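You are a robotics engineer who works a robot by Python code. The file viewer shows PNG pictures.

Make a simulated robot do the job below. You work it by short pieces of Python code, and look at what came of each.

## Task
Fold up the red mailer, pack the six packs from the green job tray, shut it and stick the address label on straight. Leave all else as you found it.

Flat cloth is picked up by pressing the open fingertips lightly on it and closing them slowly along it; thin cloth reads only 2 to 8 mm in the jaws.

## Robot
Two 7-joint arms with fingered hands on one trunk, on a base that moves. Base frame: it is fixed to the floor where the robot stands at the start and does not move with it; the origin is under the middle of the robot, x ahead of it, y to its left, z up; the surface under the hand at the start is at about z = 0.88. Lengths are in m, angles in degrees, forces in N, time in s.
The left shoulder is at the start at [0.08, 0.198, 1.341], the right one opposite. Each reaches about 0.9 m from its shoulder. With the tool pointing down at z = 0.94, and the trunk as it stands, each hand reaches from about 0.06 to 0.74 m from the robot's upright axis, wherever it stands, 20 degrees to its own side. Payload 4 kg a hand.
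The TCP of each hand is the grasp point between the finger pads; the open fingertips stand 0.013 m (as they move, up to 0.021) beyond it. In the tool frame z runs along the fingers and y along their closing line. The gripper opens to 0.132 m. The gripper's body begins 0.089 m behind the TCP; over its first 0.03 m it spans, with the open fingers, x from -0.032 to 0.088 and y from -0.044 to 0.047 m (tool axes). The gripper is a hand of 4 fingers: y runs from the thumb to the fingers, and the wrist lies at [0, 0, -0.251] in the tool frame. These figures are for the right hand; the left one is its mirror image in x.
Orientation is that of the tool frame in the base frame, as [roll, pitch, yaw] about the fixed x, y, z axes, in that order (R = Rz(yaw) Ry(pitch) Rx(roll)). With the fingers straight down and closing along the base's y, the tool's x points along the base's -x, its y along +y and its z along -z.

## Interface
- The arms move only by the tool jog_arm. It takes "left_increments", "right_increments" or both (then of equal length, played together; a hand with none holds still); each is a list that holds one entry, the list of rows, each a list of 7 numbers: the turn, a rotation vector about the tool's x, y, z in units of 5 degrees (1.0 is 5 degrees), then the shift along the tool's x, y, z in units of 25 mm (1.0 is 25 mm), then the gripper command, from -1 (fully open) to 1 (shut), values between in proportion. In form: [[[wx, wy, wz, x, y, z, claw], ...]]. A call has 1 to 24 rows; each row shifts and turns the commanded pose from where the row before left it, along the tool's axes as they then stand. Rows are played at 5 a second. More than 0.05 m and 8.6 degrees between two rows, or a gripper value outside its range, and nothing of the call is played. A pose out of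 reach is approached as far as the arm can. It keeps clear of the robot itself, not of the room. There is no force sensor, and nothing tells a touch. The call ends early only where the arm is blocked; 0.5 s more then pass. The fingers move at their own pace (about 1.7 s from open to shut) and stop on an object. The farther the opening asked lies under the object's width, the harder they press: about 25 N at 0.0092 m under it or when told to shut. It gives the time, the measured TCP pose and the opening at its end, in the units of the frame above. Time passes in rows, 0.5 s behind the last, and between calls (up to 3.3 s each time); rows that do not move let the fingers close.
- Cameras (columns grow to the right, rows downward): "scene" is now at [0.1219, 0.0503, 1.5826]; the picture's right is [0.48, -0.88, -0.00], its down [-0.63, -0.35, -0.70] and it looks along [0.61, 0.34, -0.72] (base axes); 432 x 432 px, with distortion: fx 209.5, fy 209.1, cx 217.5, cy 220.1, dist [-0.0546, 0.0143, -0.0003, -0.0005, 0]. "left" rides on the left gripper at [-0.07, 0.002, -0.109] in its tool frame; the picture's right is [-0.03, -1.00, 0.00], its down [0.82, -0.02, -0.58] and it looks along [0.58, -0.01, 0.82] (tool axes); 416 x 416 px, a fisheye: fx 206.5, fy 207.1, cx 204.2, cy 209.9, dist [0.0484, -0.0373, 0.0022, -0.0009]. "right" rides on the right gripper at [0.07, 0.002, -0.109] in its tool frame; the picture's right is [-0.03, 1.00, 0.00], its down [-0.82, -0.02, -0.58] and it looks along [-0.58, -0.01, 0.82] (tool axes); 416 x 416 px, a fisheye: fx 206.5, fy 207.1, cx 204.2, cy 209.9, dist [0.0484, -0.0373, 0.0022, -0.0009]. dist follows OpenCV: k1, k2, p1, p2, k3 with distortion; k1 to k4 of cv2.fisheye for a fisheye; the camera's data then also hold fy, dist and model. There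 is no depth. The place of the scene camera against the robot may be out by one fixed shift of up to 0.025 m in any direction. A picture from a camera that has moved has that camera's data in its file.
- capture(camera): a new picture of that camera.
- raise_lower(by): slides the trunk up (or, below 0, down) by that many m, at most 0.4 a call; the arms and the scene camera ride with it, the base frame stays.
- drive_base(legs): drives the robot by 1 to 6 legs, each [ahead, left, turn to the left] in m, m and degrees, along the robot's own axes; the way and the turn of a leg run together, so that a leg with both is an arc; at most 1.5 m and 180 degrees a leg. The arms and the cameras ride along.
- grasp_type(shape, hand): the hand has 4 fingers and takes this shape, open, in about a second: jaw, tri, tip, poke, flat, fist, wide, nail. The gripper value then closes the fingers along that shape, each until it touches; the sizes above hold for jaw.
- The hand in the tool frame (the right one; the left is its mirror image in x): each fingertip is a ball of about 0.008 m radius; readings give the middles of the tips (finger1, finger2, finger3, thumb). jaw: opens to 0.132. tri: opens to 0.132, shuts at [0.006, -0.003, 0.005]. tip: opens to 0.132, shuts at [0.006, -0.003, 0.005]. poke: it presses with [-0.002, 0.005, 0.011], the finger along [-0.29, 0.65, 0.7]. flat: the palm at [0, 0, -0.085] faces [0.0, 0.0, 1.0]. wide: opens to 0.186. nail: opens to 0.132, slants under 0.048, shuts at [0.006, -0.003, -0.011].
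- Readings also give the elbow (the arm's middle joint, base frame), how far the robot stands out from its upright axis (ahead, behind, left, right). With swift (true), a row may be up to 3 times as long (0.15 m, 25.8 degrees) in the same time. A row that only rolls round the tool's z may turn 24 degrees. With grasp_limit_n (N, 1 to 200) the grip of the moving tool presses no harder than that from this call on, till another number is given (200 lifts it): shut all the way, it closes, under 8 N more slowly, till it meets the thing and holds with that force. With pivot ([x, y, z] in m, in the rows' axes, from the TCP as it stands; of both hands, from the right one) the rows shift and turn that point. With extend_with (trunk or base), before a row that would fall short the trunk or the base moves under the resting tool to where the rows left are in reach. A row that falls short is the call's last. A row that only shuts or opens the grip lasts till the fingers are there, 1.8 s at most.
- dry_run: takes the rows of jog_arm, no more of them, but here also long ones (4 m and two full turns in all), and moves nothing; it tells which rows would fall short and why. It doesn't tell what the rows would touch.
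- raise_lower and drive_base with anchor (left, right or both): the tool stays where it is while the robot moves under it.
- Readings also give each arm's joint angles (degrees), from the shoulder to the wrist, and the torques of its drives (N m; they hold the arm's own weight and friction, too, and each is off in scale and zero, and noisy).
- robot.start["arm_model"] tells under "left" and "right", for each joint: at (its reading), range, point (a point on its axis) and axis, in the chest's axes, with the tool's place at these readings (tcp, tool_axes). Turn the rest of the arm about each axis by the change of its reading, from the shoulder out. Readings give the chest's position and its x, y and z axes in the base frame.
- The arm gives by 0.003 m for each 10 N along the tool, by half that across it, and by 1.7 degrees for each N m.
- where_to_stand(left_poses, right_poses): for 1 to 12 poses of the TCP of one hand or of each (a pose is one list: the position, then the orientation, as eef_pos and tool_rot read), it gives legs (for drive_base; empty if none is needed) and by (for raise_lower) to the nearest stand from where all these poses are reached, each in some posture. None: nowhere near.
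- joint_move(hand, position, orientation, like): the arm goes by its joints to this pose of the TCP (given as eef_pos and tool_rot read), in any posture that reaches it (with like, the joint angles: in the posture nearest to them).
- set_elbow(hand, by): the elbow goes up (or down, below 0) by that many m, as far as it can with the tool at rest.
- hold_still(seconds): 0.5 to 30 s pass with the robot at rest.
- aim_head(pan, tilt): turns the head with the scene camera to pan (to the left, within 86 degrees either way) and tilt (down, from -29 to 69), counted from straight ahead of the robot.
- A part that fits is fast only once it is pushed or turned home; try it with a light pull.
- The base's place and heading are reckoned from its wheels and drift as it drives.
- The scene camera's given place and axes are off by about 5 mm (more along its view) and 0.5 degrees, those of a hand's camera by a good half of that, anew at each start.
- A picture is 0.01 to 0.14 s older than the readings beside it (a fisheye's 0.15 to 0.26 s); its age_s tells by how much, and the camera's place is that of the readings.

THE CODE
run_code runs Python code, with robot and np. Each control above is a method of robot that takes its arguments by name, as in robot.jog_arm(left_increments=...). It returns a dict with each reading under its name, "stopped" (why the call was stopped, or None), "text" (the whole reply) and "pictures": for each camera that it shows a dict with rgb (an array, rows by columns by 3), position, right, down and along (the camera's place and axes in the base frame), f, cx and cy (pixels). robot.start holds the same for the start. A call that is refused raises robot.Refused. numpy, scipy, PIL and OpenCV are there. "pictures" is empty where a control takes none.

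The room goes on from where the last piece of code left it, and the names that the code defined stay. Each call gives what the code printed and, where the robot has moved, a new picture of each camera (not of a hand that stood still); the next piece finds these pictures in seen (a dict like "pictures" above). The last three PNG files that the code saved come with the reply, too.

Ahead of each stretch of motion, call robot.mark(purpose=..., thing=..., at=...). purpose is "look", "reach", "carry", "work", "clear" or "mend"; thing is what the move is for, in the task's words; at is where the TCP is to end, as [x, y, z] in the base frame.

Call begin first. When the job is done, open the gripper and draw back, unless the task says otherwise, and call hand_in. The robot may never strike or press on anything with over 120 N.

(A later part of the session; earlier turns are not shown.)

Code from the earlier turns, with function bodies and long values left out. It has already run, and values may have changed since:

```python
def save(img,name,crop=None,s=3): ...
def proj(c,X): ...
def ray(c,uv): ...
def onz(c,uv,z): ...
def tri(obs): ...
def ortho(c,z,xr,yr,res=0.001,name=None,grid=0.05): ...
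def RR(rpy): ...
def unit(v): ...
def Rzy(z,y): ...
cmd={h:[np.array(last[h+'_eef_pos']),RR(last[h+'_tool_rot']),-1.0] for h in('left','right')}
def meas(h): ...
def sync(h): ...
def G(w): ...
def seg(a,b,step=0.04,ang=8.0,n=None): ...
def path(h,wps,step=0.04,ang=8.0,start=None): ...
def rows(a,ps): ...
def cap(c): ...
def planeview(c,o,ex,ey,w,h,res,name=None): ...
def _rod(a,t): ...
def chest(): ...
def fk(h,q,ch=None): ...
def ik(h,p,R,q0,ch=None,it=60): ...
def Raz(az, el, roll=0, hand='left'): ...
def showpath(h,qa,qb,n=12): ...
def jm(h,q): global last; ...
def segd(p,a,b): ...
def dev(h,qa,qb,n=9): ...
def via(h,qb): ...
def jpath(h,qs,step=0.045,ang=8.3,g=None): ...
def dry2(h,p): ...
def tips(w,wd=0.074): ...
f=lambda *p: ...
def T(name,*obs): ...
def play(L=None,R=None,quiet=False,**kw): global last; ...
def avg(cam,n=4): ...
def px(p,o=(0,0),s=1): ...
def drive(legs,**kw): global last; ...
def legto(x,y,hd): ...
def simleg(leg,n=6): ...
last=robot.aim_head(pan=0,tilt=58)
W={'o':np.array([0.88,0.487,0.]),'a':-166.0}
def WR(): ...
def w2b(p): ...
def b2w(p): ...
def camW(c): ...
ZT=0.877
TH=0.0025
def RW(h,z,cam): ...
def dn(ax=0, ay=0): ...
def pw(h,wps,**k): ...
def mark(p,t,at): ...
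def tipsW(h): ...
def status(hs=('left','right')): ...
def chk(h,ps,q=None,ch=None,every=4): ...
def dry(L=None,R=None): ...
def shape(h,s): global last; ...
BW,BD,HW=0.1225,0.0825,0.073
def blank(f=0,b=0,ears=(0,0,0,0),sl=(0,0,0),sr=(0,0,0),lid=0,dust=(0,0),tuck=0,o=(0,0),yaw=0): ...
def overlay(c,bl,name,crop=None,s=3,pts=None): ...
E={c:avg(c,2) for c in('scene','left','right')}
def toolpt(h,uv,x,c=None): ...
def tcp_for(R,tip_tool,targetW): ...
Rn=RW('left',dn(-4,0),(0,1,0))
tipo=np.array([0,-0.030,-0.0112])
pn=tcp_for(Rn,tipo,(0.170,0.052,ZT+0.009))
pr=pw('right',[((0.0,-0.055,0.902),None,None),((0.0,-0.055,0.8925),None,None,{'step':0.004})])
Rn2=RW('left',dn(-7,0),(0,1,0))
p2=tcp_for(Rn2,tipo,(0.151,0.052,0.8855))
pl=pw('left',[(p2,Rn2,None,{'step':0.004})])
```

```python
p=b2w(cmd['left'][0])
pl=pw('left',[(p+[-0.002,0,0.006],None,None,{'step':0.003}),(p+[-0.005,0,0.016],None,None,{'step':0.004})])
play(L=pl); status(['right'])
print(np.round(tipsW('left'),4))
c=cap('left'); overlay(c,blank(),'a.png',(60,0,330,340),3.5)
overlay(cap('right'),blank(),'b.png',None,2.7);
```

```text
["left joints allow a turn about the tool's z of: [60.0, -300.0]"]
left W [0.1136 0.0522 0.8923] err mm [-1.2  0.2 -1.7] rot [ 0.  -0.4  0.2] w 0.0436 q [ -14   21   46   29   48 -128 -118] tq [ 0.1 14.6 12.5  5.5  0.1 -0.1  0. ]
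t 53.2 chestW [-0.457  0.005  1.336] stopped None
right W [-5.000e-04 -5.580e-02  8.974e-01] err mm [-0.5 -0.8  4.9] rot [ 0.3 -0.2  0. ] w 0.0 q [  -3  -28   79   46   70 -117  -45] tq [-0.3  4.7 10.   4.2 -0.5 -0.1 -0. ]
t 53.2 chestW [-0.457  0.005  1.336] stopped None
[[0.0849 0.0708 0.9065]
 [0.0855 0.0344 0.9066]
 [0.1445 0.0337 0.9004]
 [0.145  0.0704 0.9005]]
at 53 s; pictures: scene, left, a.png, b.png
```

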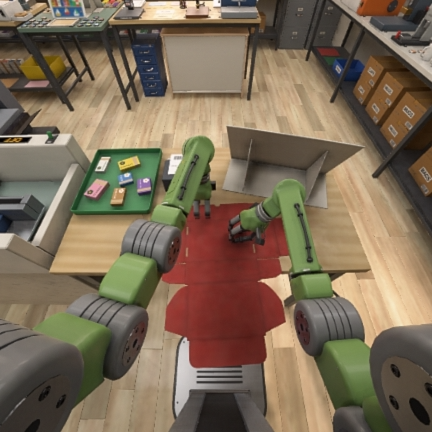

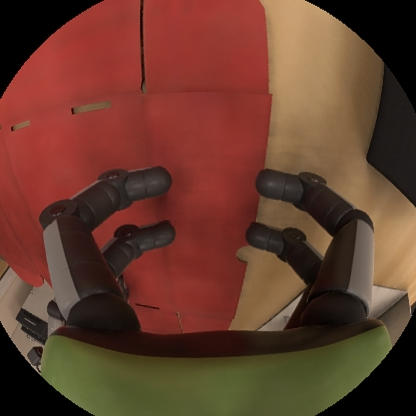

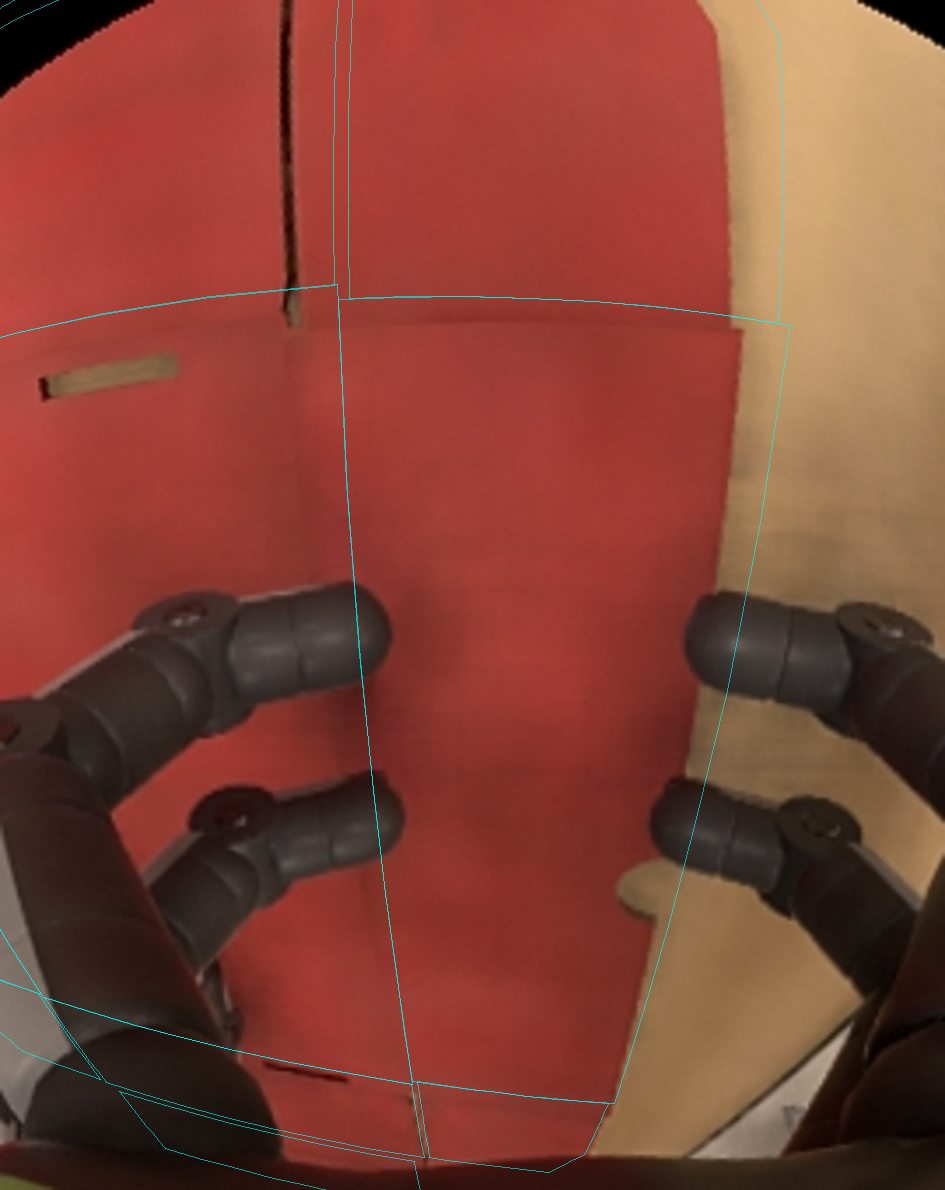

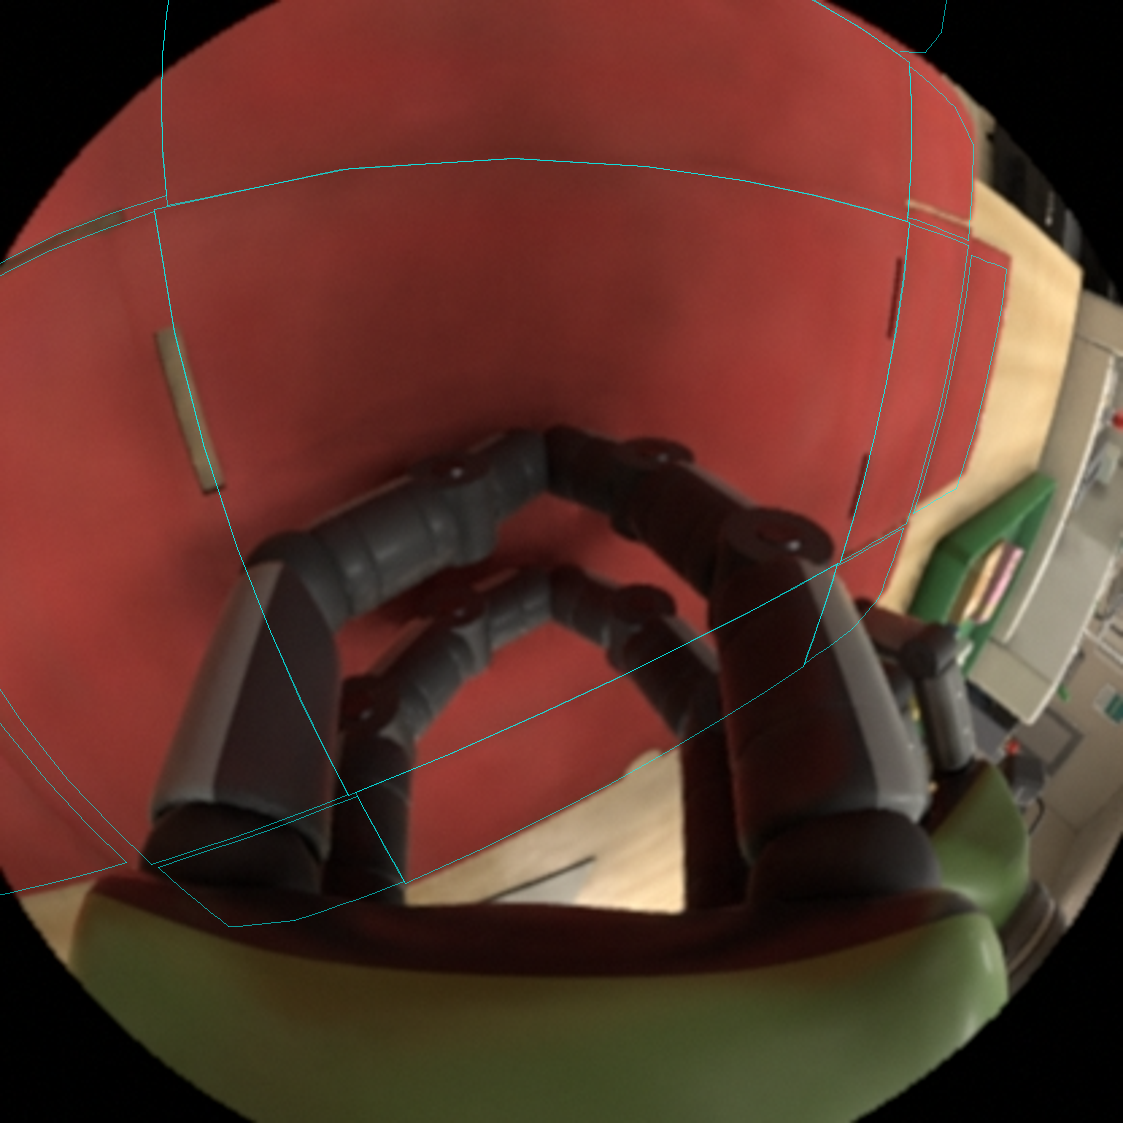

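```python
F={c:avg(c,3) for c in('scene','left','right')}
ZT=0.878
ortho(camW(F['scene']),ZT+TH,(-0.42,0.25),(-0.36,0.36),0.0006,'a.png');
ortho(camW(F['right']),ZT+TH,(-0.2,0.2),(-0.25,0.35),0.0005,'b.png');
ortho(camW(F['left']),ZT+TH,(-0.15,0.25),(-0.3,0.25),0.0005,'c.png');
```

```text
at 53 s; pictures: a.png, b.png, c.png
```

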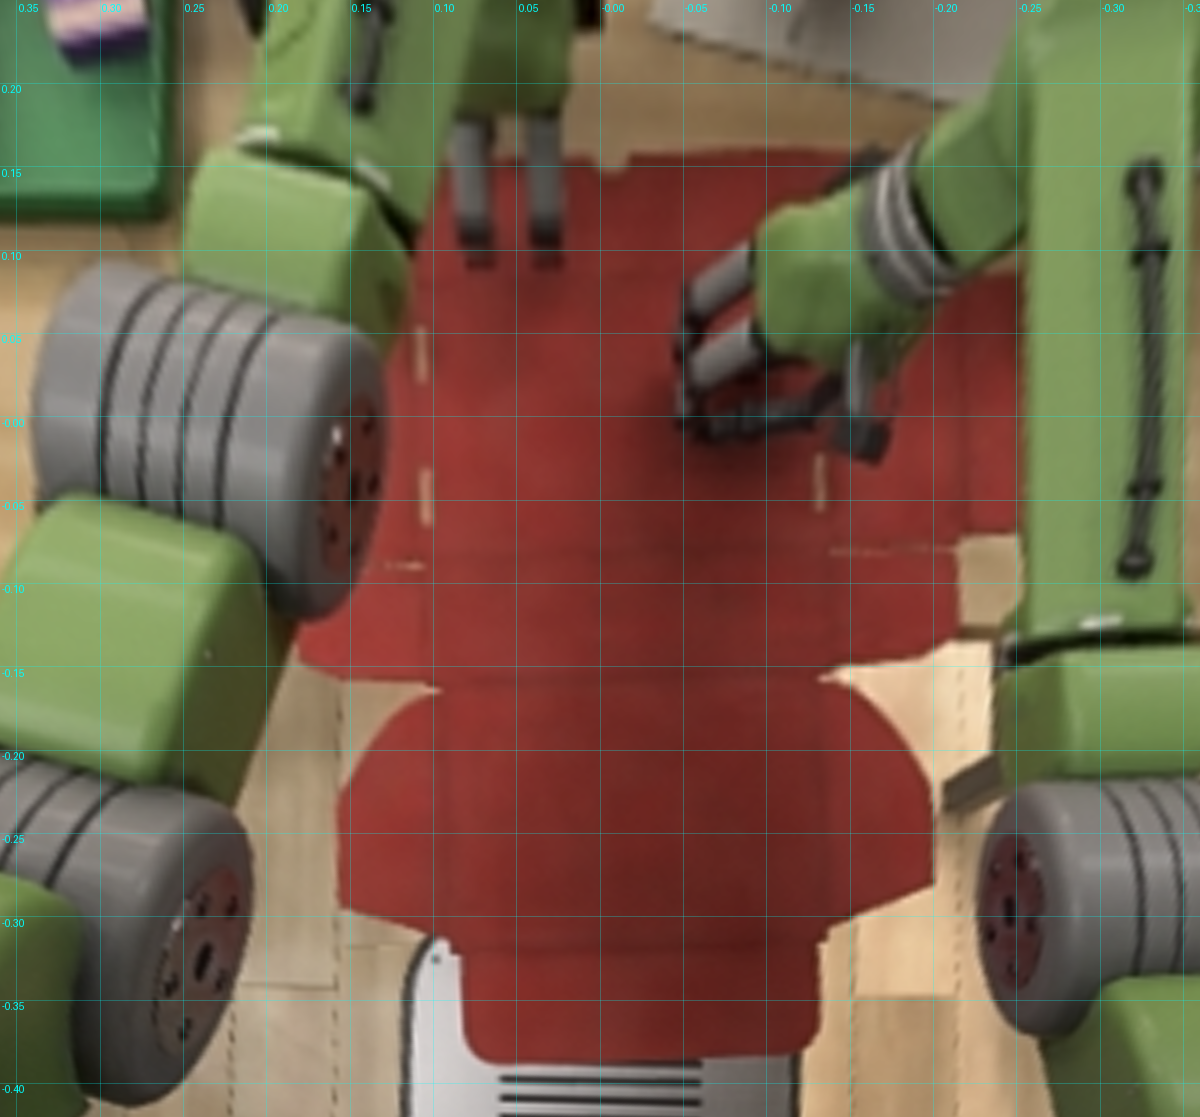

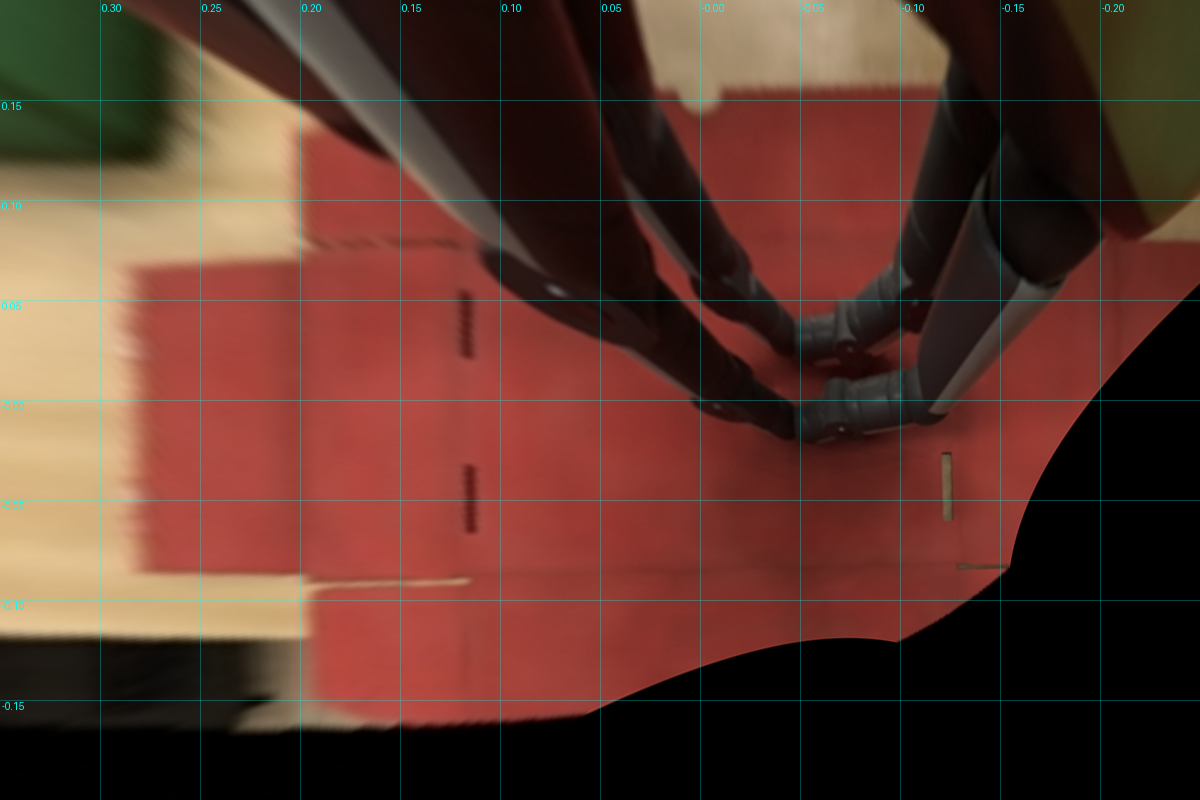

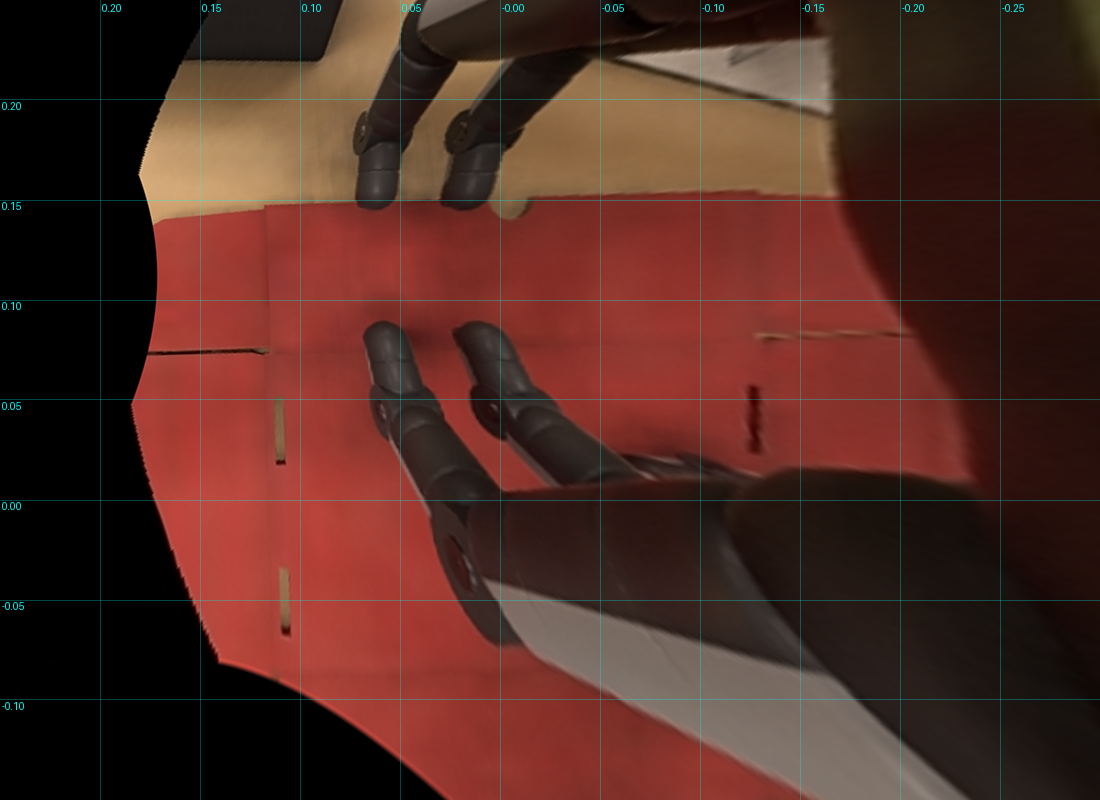

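```python
W['o']=w2b([-0.003,-0.006,0]); W['a']+=1.9
BW=0.123
def lowtip(R,tt):
    v=(WR().inv()*R).apply(np.array(tt)); return np.array(tt)[np.argmin(v[:,2])]
SHUT=[[0.018,0.007,0.005],[-0.018,0.007,0.005],[0.018,-0.007,0.005],[-0.018,-0.007,0.005]]
Rs=RW('right',dn(-28,35),(-1,0,0))
ps_=tcp_for(Rs,lowtip(Rs,SHUT),(-0.158,-0.03,0.8805+0.009)); print(ps_)
pr=pw('right',[(b2w(cmd['right'][0])+[-0.01,0,0.025],None,None),(ps_+[0,0,0.02],Rs,None),(ps_,None,None,{'step':0.01})])
chk('right',pr,every=2); dry(R=pr)
Rn3=RW('left',dn(-10,0),(0,1,0))
p3=tcp_for(Rn3,tipo,(0.167,0.055,0.9366)); print(p3)
pl=pw('left',[(p3,Rn3,None,{'step':0.02})]); chk('left',pl); dry(L=pl)
```

```text
[-0.17250603 -0.03101796  0.90315792]
r 0 [-0.009 -0.049  0.918] [  -4  -31   83   48   71 -121  -42] 0.000 0.0 elb [-0.32 -0.18  1.12] wr [-0.01 -0.17  1.14]
r 2 [-0.074 -0.042  0.92 ] [  -4  -40   91   46   81 -132  -37] 0.000 0.0 elb [-0.34 -0.18  1.13] wr [-0.04 -0.17  1.13]
r 4 [-0.14  -0.035  0.922] [  -5  -48   95   47   92 -144  -29] 0.000 0.0 elb [-0.37 -0.18  1.13] wr [-0.06 -0.17  1.12]
r 6 [-0.173 -0.031  0.913] [  -6  -50   92   50   98 -151  -24] 0.000 0.0 elb [-0.38 -0.18  1.13] wr [-0.07 -0.16  1.1 ]
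r 7 [-0.173 -0.031  0.903] [  -6  -49   89   50   97 -149  -26] 0.000 0.0 elb [-0.38 -0.18  1.12] wr [-0.07 -0.16  1.09]
right every row is in reach
[0.13551091 0.055      0.9307796 ]
l 0 [0.125 0.054 0.906] [ -14   26   45   25   49 -129 -117] 0.000 0.0 elb [-0.13  0.15  1.16] wr [0.16 0.05 1.16]
l 2 [0.136 0.055 0.931] [ -13   32   43   20   52 -132 -114] 0.000 0.0 elb [-0.12  0.14  1.19] wr [0.18 0.05 1.18]
left every row is in reach
at 53 s; pictures: scene
```

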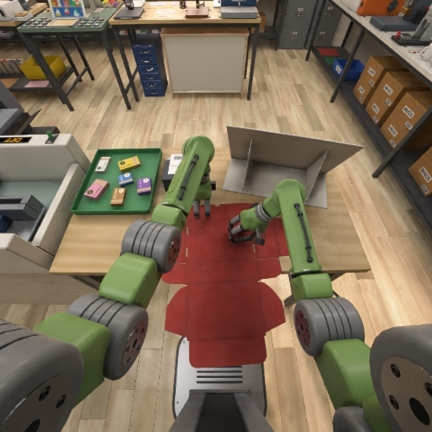

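```python
mark('work','red mailer',ps_)
pr=pw('right',[(b2w(cmd['right'][0])+[-0.01,0,0.025],None,None),(ps_+[0,0,0.02],Rs,None),(ps_,None,None,{'step':0.01}),(ps_+[0,0,-0.012],None,None,{'step':0.003})])
play(L=pl,R=pr)
print(np.round(tipsW('left'),4)); print(np.round(tipsW('right'),4))
def look(bl=None,s=2.7):
    global F
    F={c:avg(c,2) for c in('scene','left','right')}
    overlay(F['left'],bl,'a.png',None,s); overlay(F['right'],bl,'b.png',None,s); overlay(F['scene'],bl,'c.png',(110,130,330,380),4.5)
look(blank())
```

```text
["left joints allow a turn about the tool's z of: [70.0, -290.0]", "right joints allow a turn about the tool's z of: [210.0, -160.0]"]
left W [0.1352 0.056  0.9309] err mm [-0.3  1.   0.1] rot [ 0.1 -0.4 -0.3] w 0.044 q [ -14   31   44   20   52 -133 -114] tq [ 0.6 15.9 12.   4.9 -0.1 -0.  -0.1]
right W [-0.1726 -0.033   0.892 ] err mm [-0.  -2.   0.8] rot [-0.  -0.2 -0.1] w 0.0 q [  -5  -49   89   49   94 -146  -30] tq [-0.2  1.4  9.4  3.8 -0.4 -0.  -0.2]
t 55.8 chestW [-0.454  0.026  1.335] stopped None
[[0.1074 0.0749 0.9466]
 [0.1077 0.0385 0.9467]
 [0.1663 0.0373 0.9374]
 [0.1673 0.0739 0.9372]]
[[-0.1905 -0.031   0.8959]
 [-0.1586 -0.0222  0.8851]
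 [-0.1579 -0.0298  0.8796]
 [-0.1909 -0.0387  0.8916]]
at 56 s; pictures: scene, right, left, a.png, b.png, c.png
```

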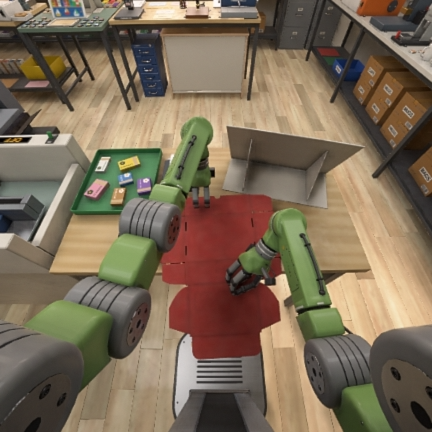

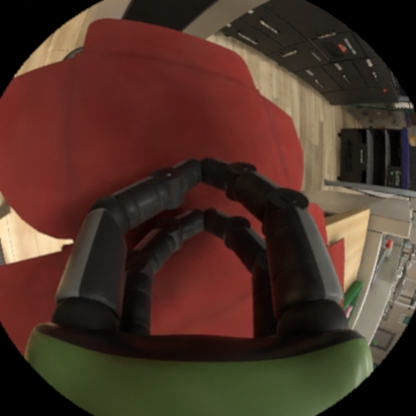

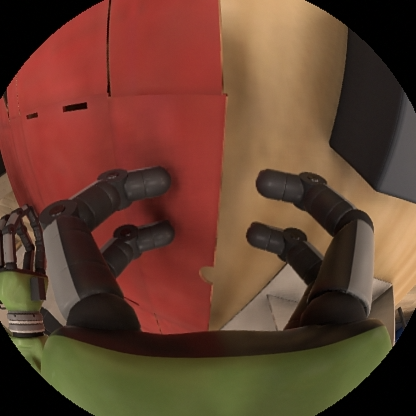

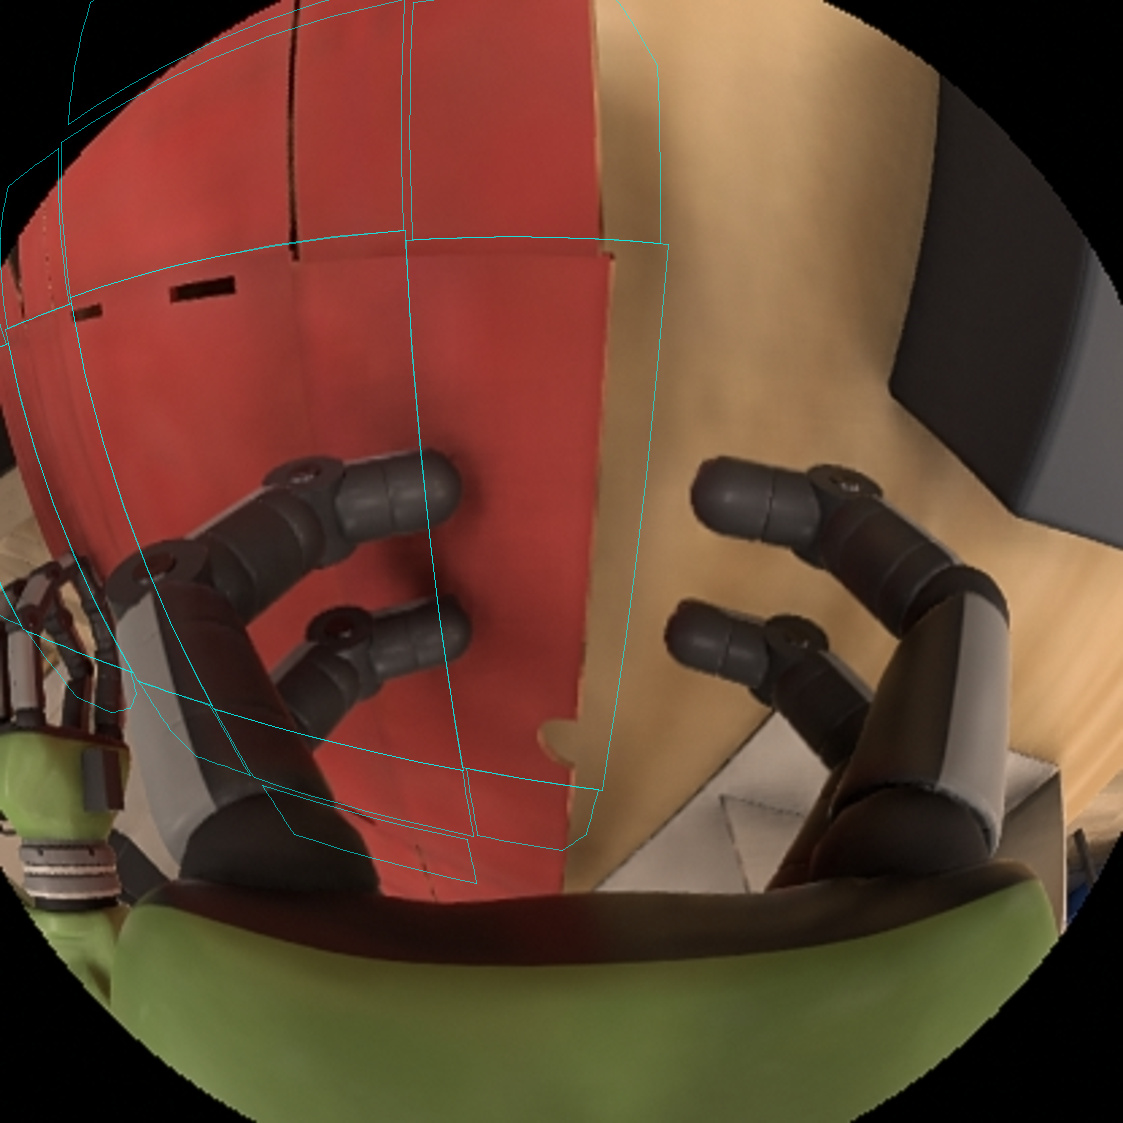

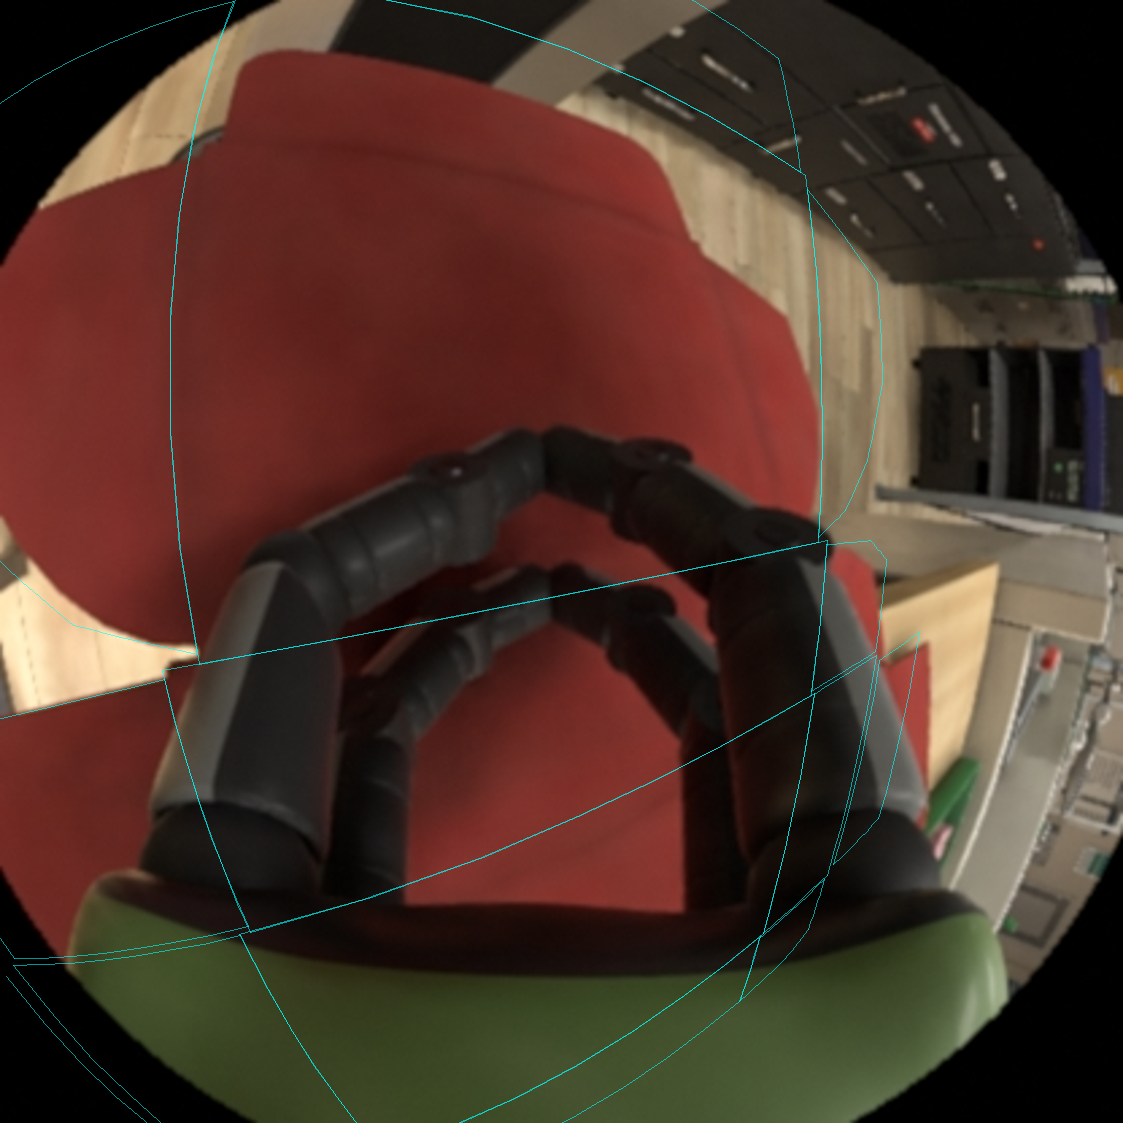

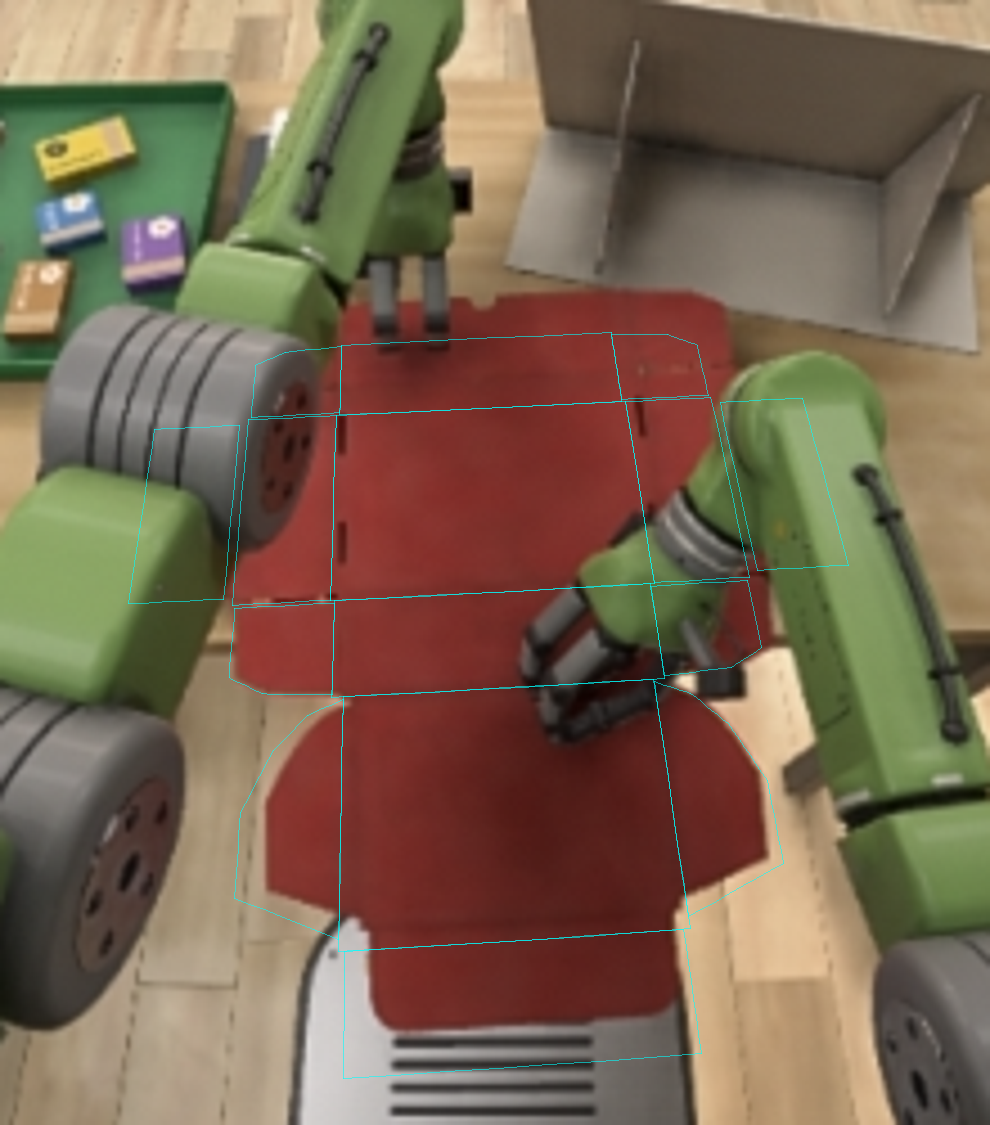

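```python
p4=tcp_for(Rn3,tipo,(0.127,0.055,0.9285))
mark('work','front wall of the red mailer',p4)
play(L=pw('left',[(p4,None,None,{'step':0.008})]))
print(np.round(tipsW('left'),4))
save(cap('left')['rgb'],'a.png',(60,0,330,340),3.5)
```

```text
["left joints allow a turn about the tool's z of: [80.0, -290.0]"]
left W [0.0951 0.0557 0.9223] err mm [-0.4  0.7 -0.4] rot [ 0.1 -0.4 -0.3] w 0.044 q [ -15   17   57   24   54 -137 -110] tq [ 1.1 14.  12.2  5.1  0.  -0.2 -0. ]
t 57.5 chestW [-0.454  0.026  1.335] stopped None
[[0.0673 0.0745 0.938 ]
 [0.0657 0.0383 0.9383]
 [0.1262 0.0369 0.9288]
 [0.1272 0.0735 0.9286]]
at 58 s; pictures: scene, left, a.png
```

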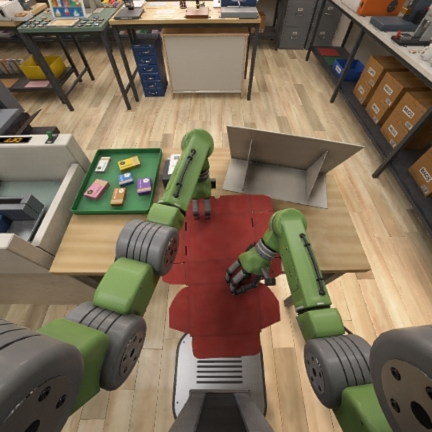

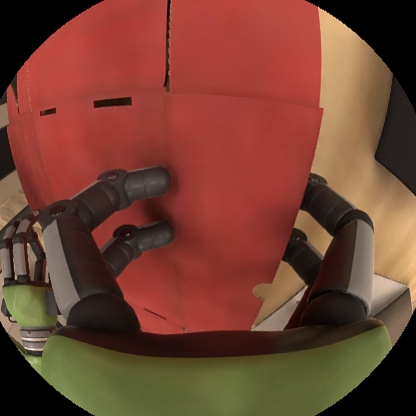

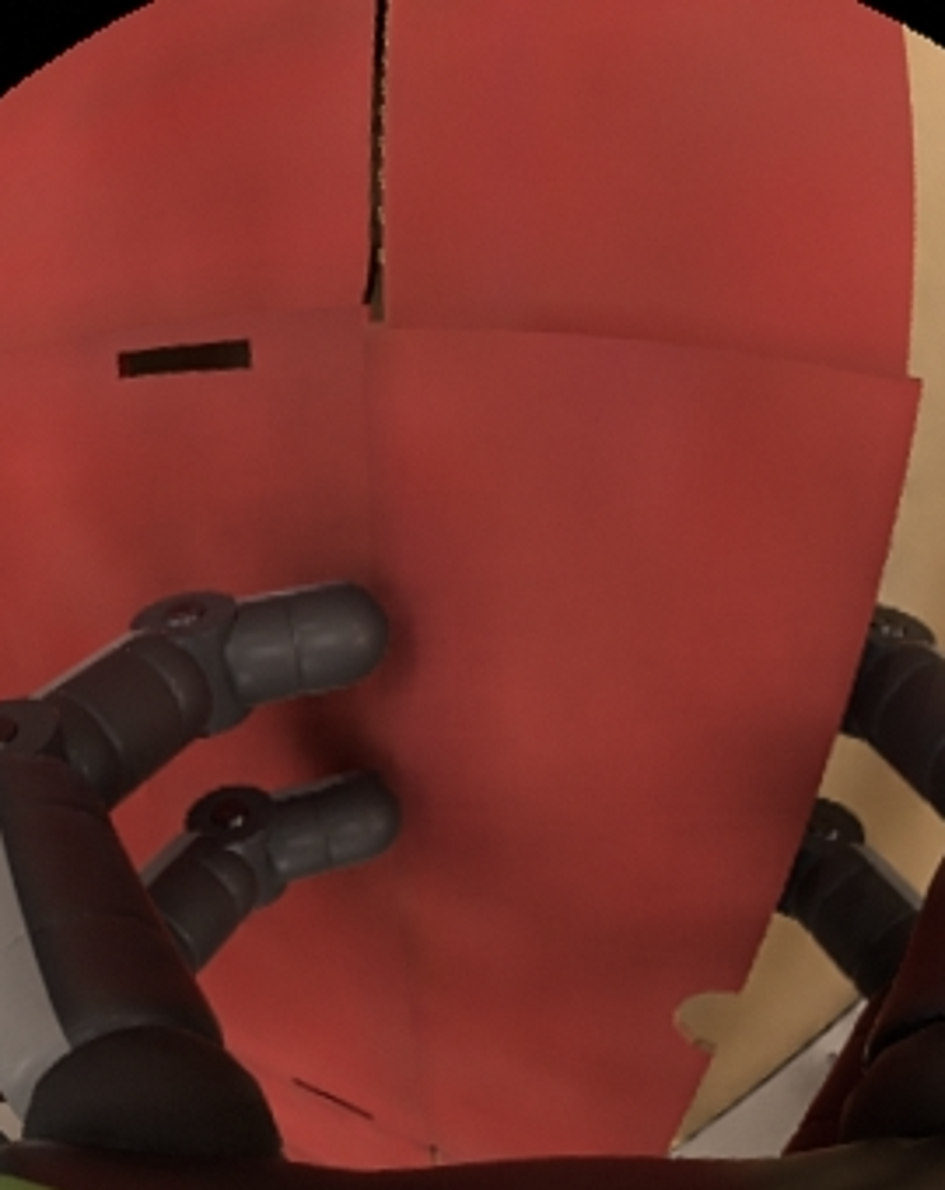

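```python
Rhold=RW('right',dn(0,30),(-1,0,0))
ZB=ZT+TH/2
def wallpt(th,r,off=0.0105,x0=BD):
    t=np.radians(th); return x0+r*np.cos(t)+off*np.sin(t), ZB+r*np.sin(t)-off*np.cos(t)
def Lfront(th,r=0.055,lean=-8):
    R=RW('left',dn(lean,0),(0,1,0)); x,z=wallpt(th,r); return (tcp_for(R,tipo,(x,0.055,z)),R)
mark('work','front wall of the red mailer',Lfront(110)[0])
pr=pw('right',[(b2w(cmd['right'][0])+[0,0,0.016],None,None,{'step':0.008}),((-0.12,-0.04,0.935),RW('right',dn(-20,33),(-1,0,0)),None),((0.0,-0.05,0.935),Rhold,None)])
n0=len(pr)
pr+=pw('right',[((0.0,-0.05,0.905),None,None,{'n':3}),((0.0,-0.05,0.8925),None,None,{'n':3})],start=pr[-1])
pl=[list(cmd['left'])]*n0
pl+=pw('left',[Lfront(45)+(None,{'n':6})])
play(L=pl,R=pr)
print(np.round(tipsW('left'),4))
look(blank(f=45))
```

```text
["left joints allow a turn about the tool's z of: [80.0, -290.0]", "right joints allow a turn about the tool's z of: [220.0, -150.0]"]
left W [0.0958 0.0544 0.9038] err mm [-1.8 -0.6 -0. ] rot [ 0.1  0.3 -0.1] w 0.0438 q [ -15   15   55   27   51 -132 -113] tq [ 0.4 17.5 16.2  7.6  0.1 -0.1 -0. ]
right W [ 0.0014 -0.052   0.901 ] err mm [ 1.4 -2.   8.5] rot [ 0.2 -0.4  0.3] w 0.0 q [  -3  -21   66   59   76 -126  -40] tq [-1.   2.3  4.4  1.4 -1.2 -0.6 -0.1]
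t 61.8 chestW [-0.454  0.026  1.335] stopped None
[[0.0676 0.0731 0.9189]
 [0.066  0.0369 0.9191]
 [0.1268 0.0357 0.911 ]
 [0.1278 0.0725 0.9104]]
at 62 s; pictures: scene, right, left, a.png, b.png, c.png
```

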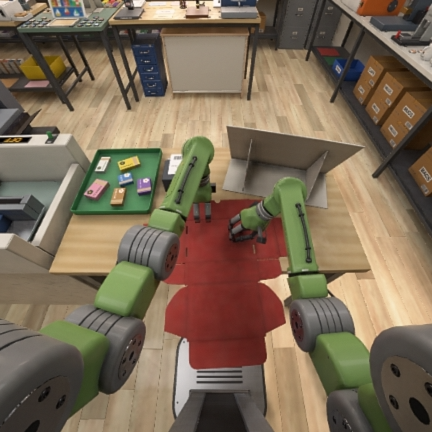

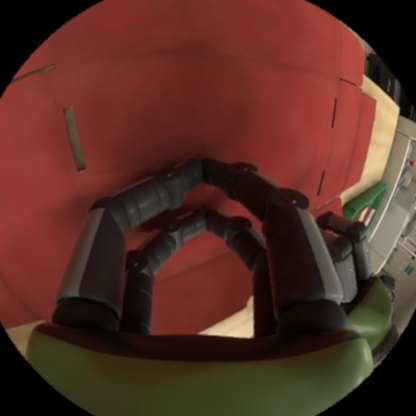

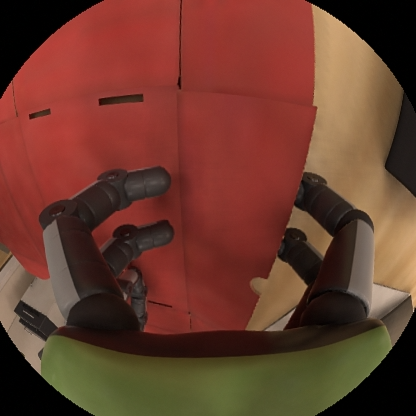

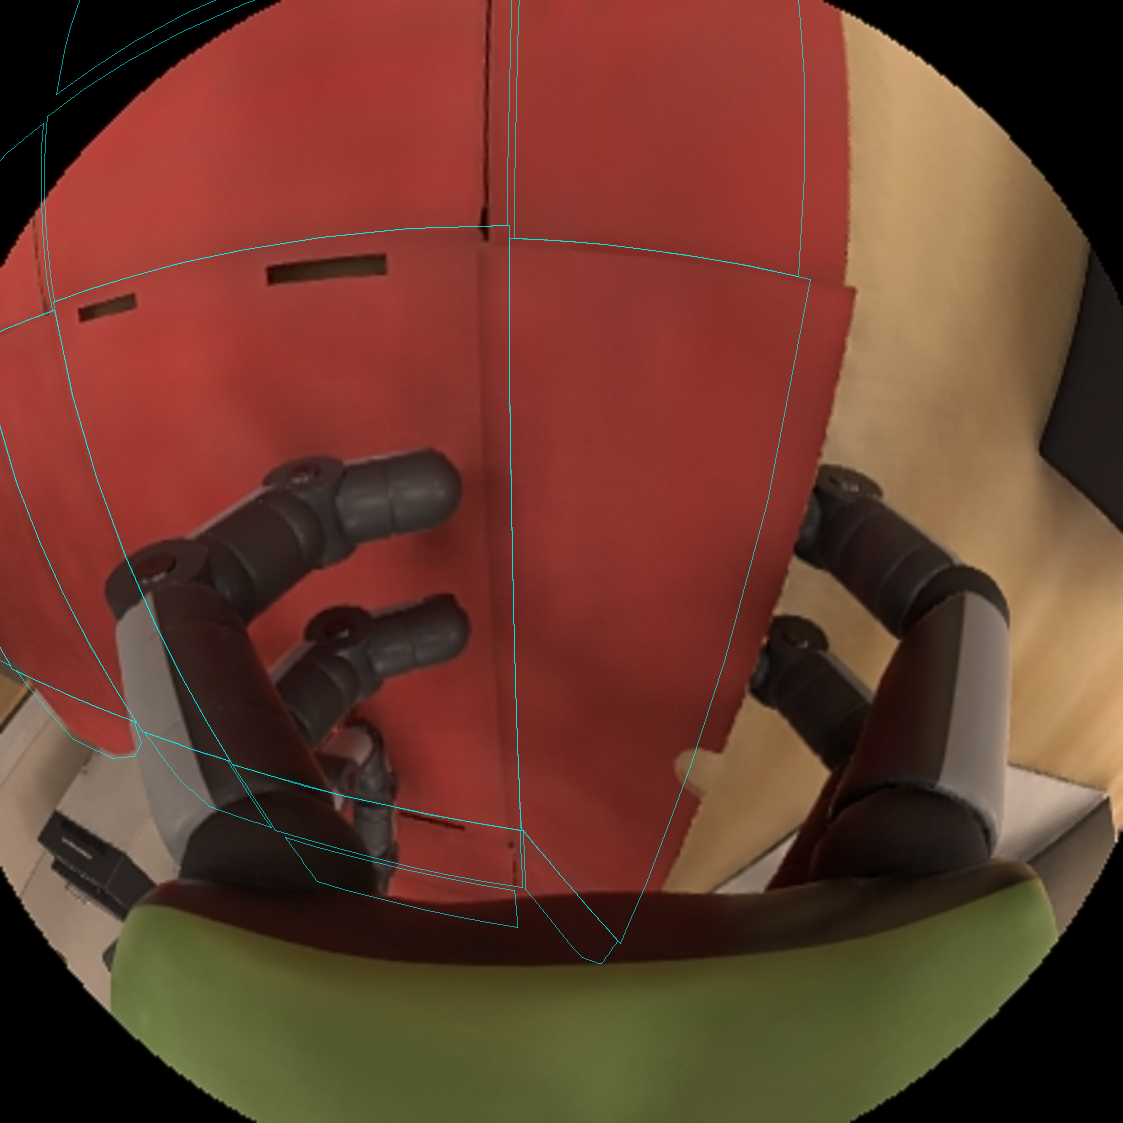

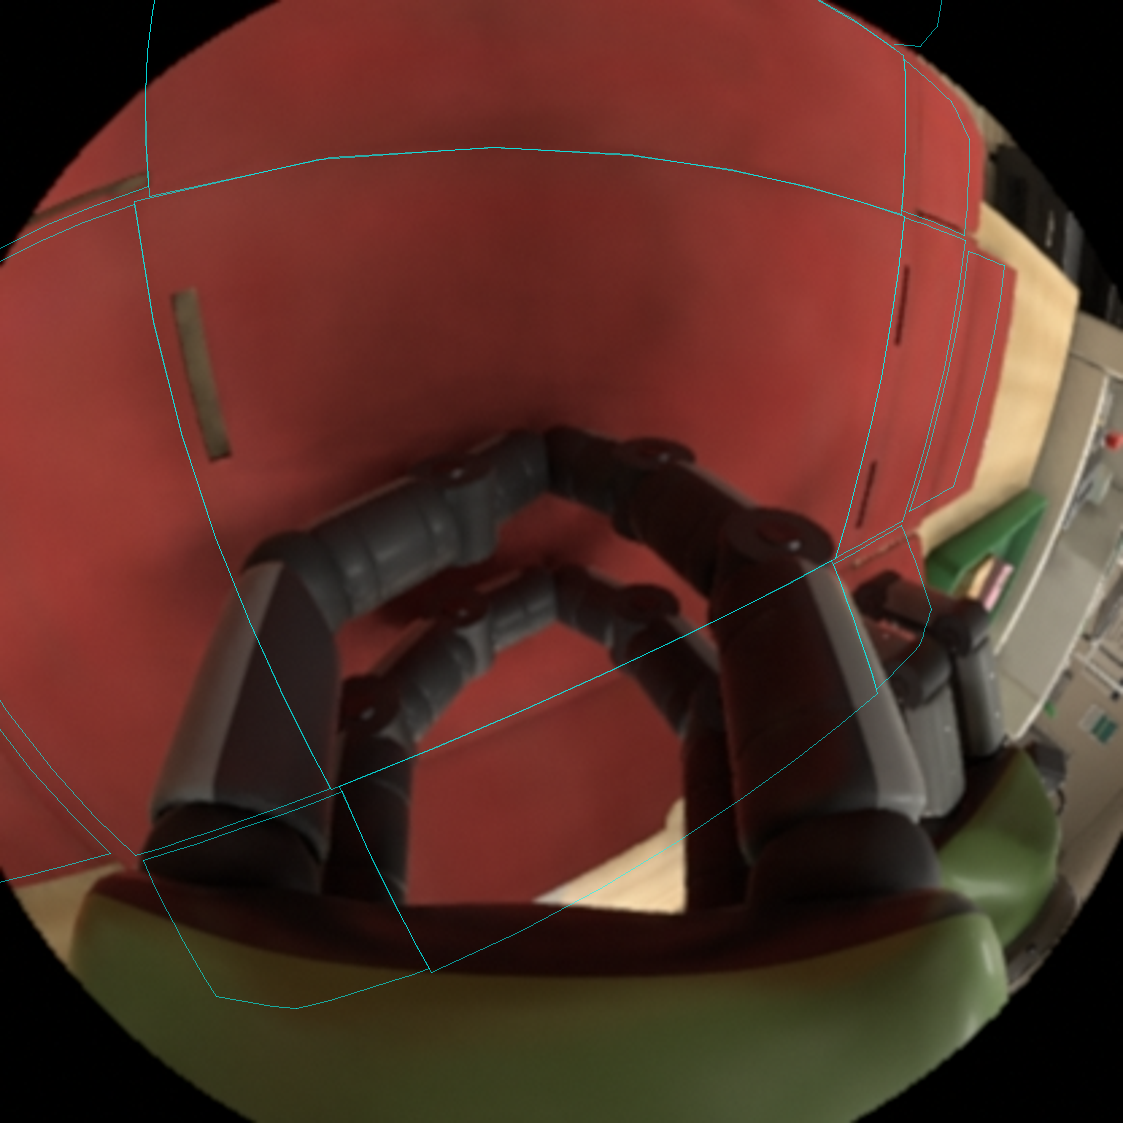

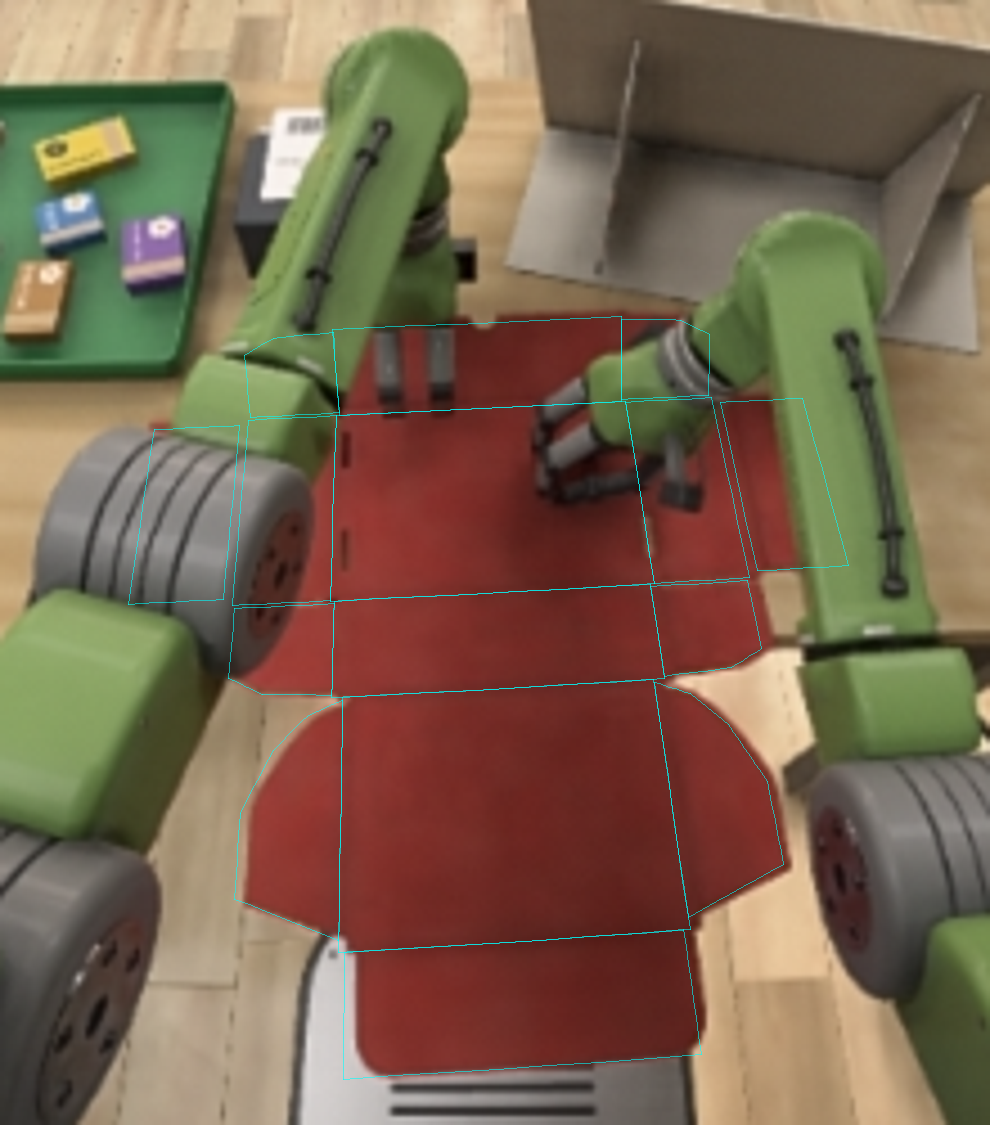

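```python
def force(h,tau0):
    q=np.array(last[h+'_joint angles']); t,R,pts,axs=fk(h,q); J=np.cross(axs,t-pts)
    d=np.array(last[h+'_joint torques'])-np.array(tau0); return np.round(WR().inv().apply(np.linalg.lstsq(J[:6],d[:6],rcond=None)[0]),1)
print(force('left',[0.6,13.5,12.2,5.1,0,-0.2,0]))
pl=pw('left',[Lfront(a,0.058,-6)+(None,{'n':1}) for a in np.arange(50,86,5)])
play(L=pl); status(['right']); print('push on wall',force('left',[0.4,11,12.2,5.1,0,-0.2,0]))
print(np.round(tipsW('left'),4))
look(blank(f=85))
```

```text
[ 0.  -0.4  8.6]
["left joints allow a turn about the tool's z of: [80.0, -290.0]"]
left W [0.0673 0.0565 0.9289] err mm [0.2 1.5 0.8] rot [-0.  -0.1 -0.1] w 0.0474 q [ -16    3   69   31   55 -138 -107] tq [-1.2 13.4 13.6  6.   0.9 -0.  -0.1]
t 63.9 chestW [-0.454  0.027  1.336] stopped None
right W [ 3.000e-04 -5.090e-02  8.973e-01] err mm [ 0.3 -0.9  4.8] rot [ 0.2 -0.1  0.3] w 0.0 q [  -3  -21   65   59   75 -126  -40] tq [ 0.1  3.9  7.6  2.4 -1.  -0.4 -0.1]
t 63.9 chestW [-0.454  0.027  1.336] stopped None
push on wall [-0.4 -3.2  3.4]
[[0.0385 0.0753 0.9427]
 [0.0369 0.0391 0.943 ]
 [0.0995 0.0396 0.9369]
 [0.0989 0.0745 0.9361]]
at 64 s; pictures: scene, right, left, a.png, b.png, c.png
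```

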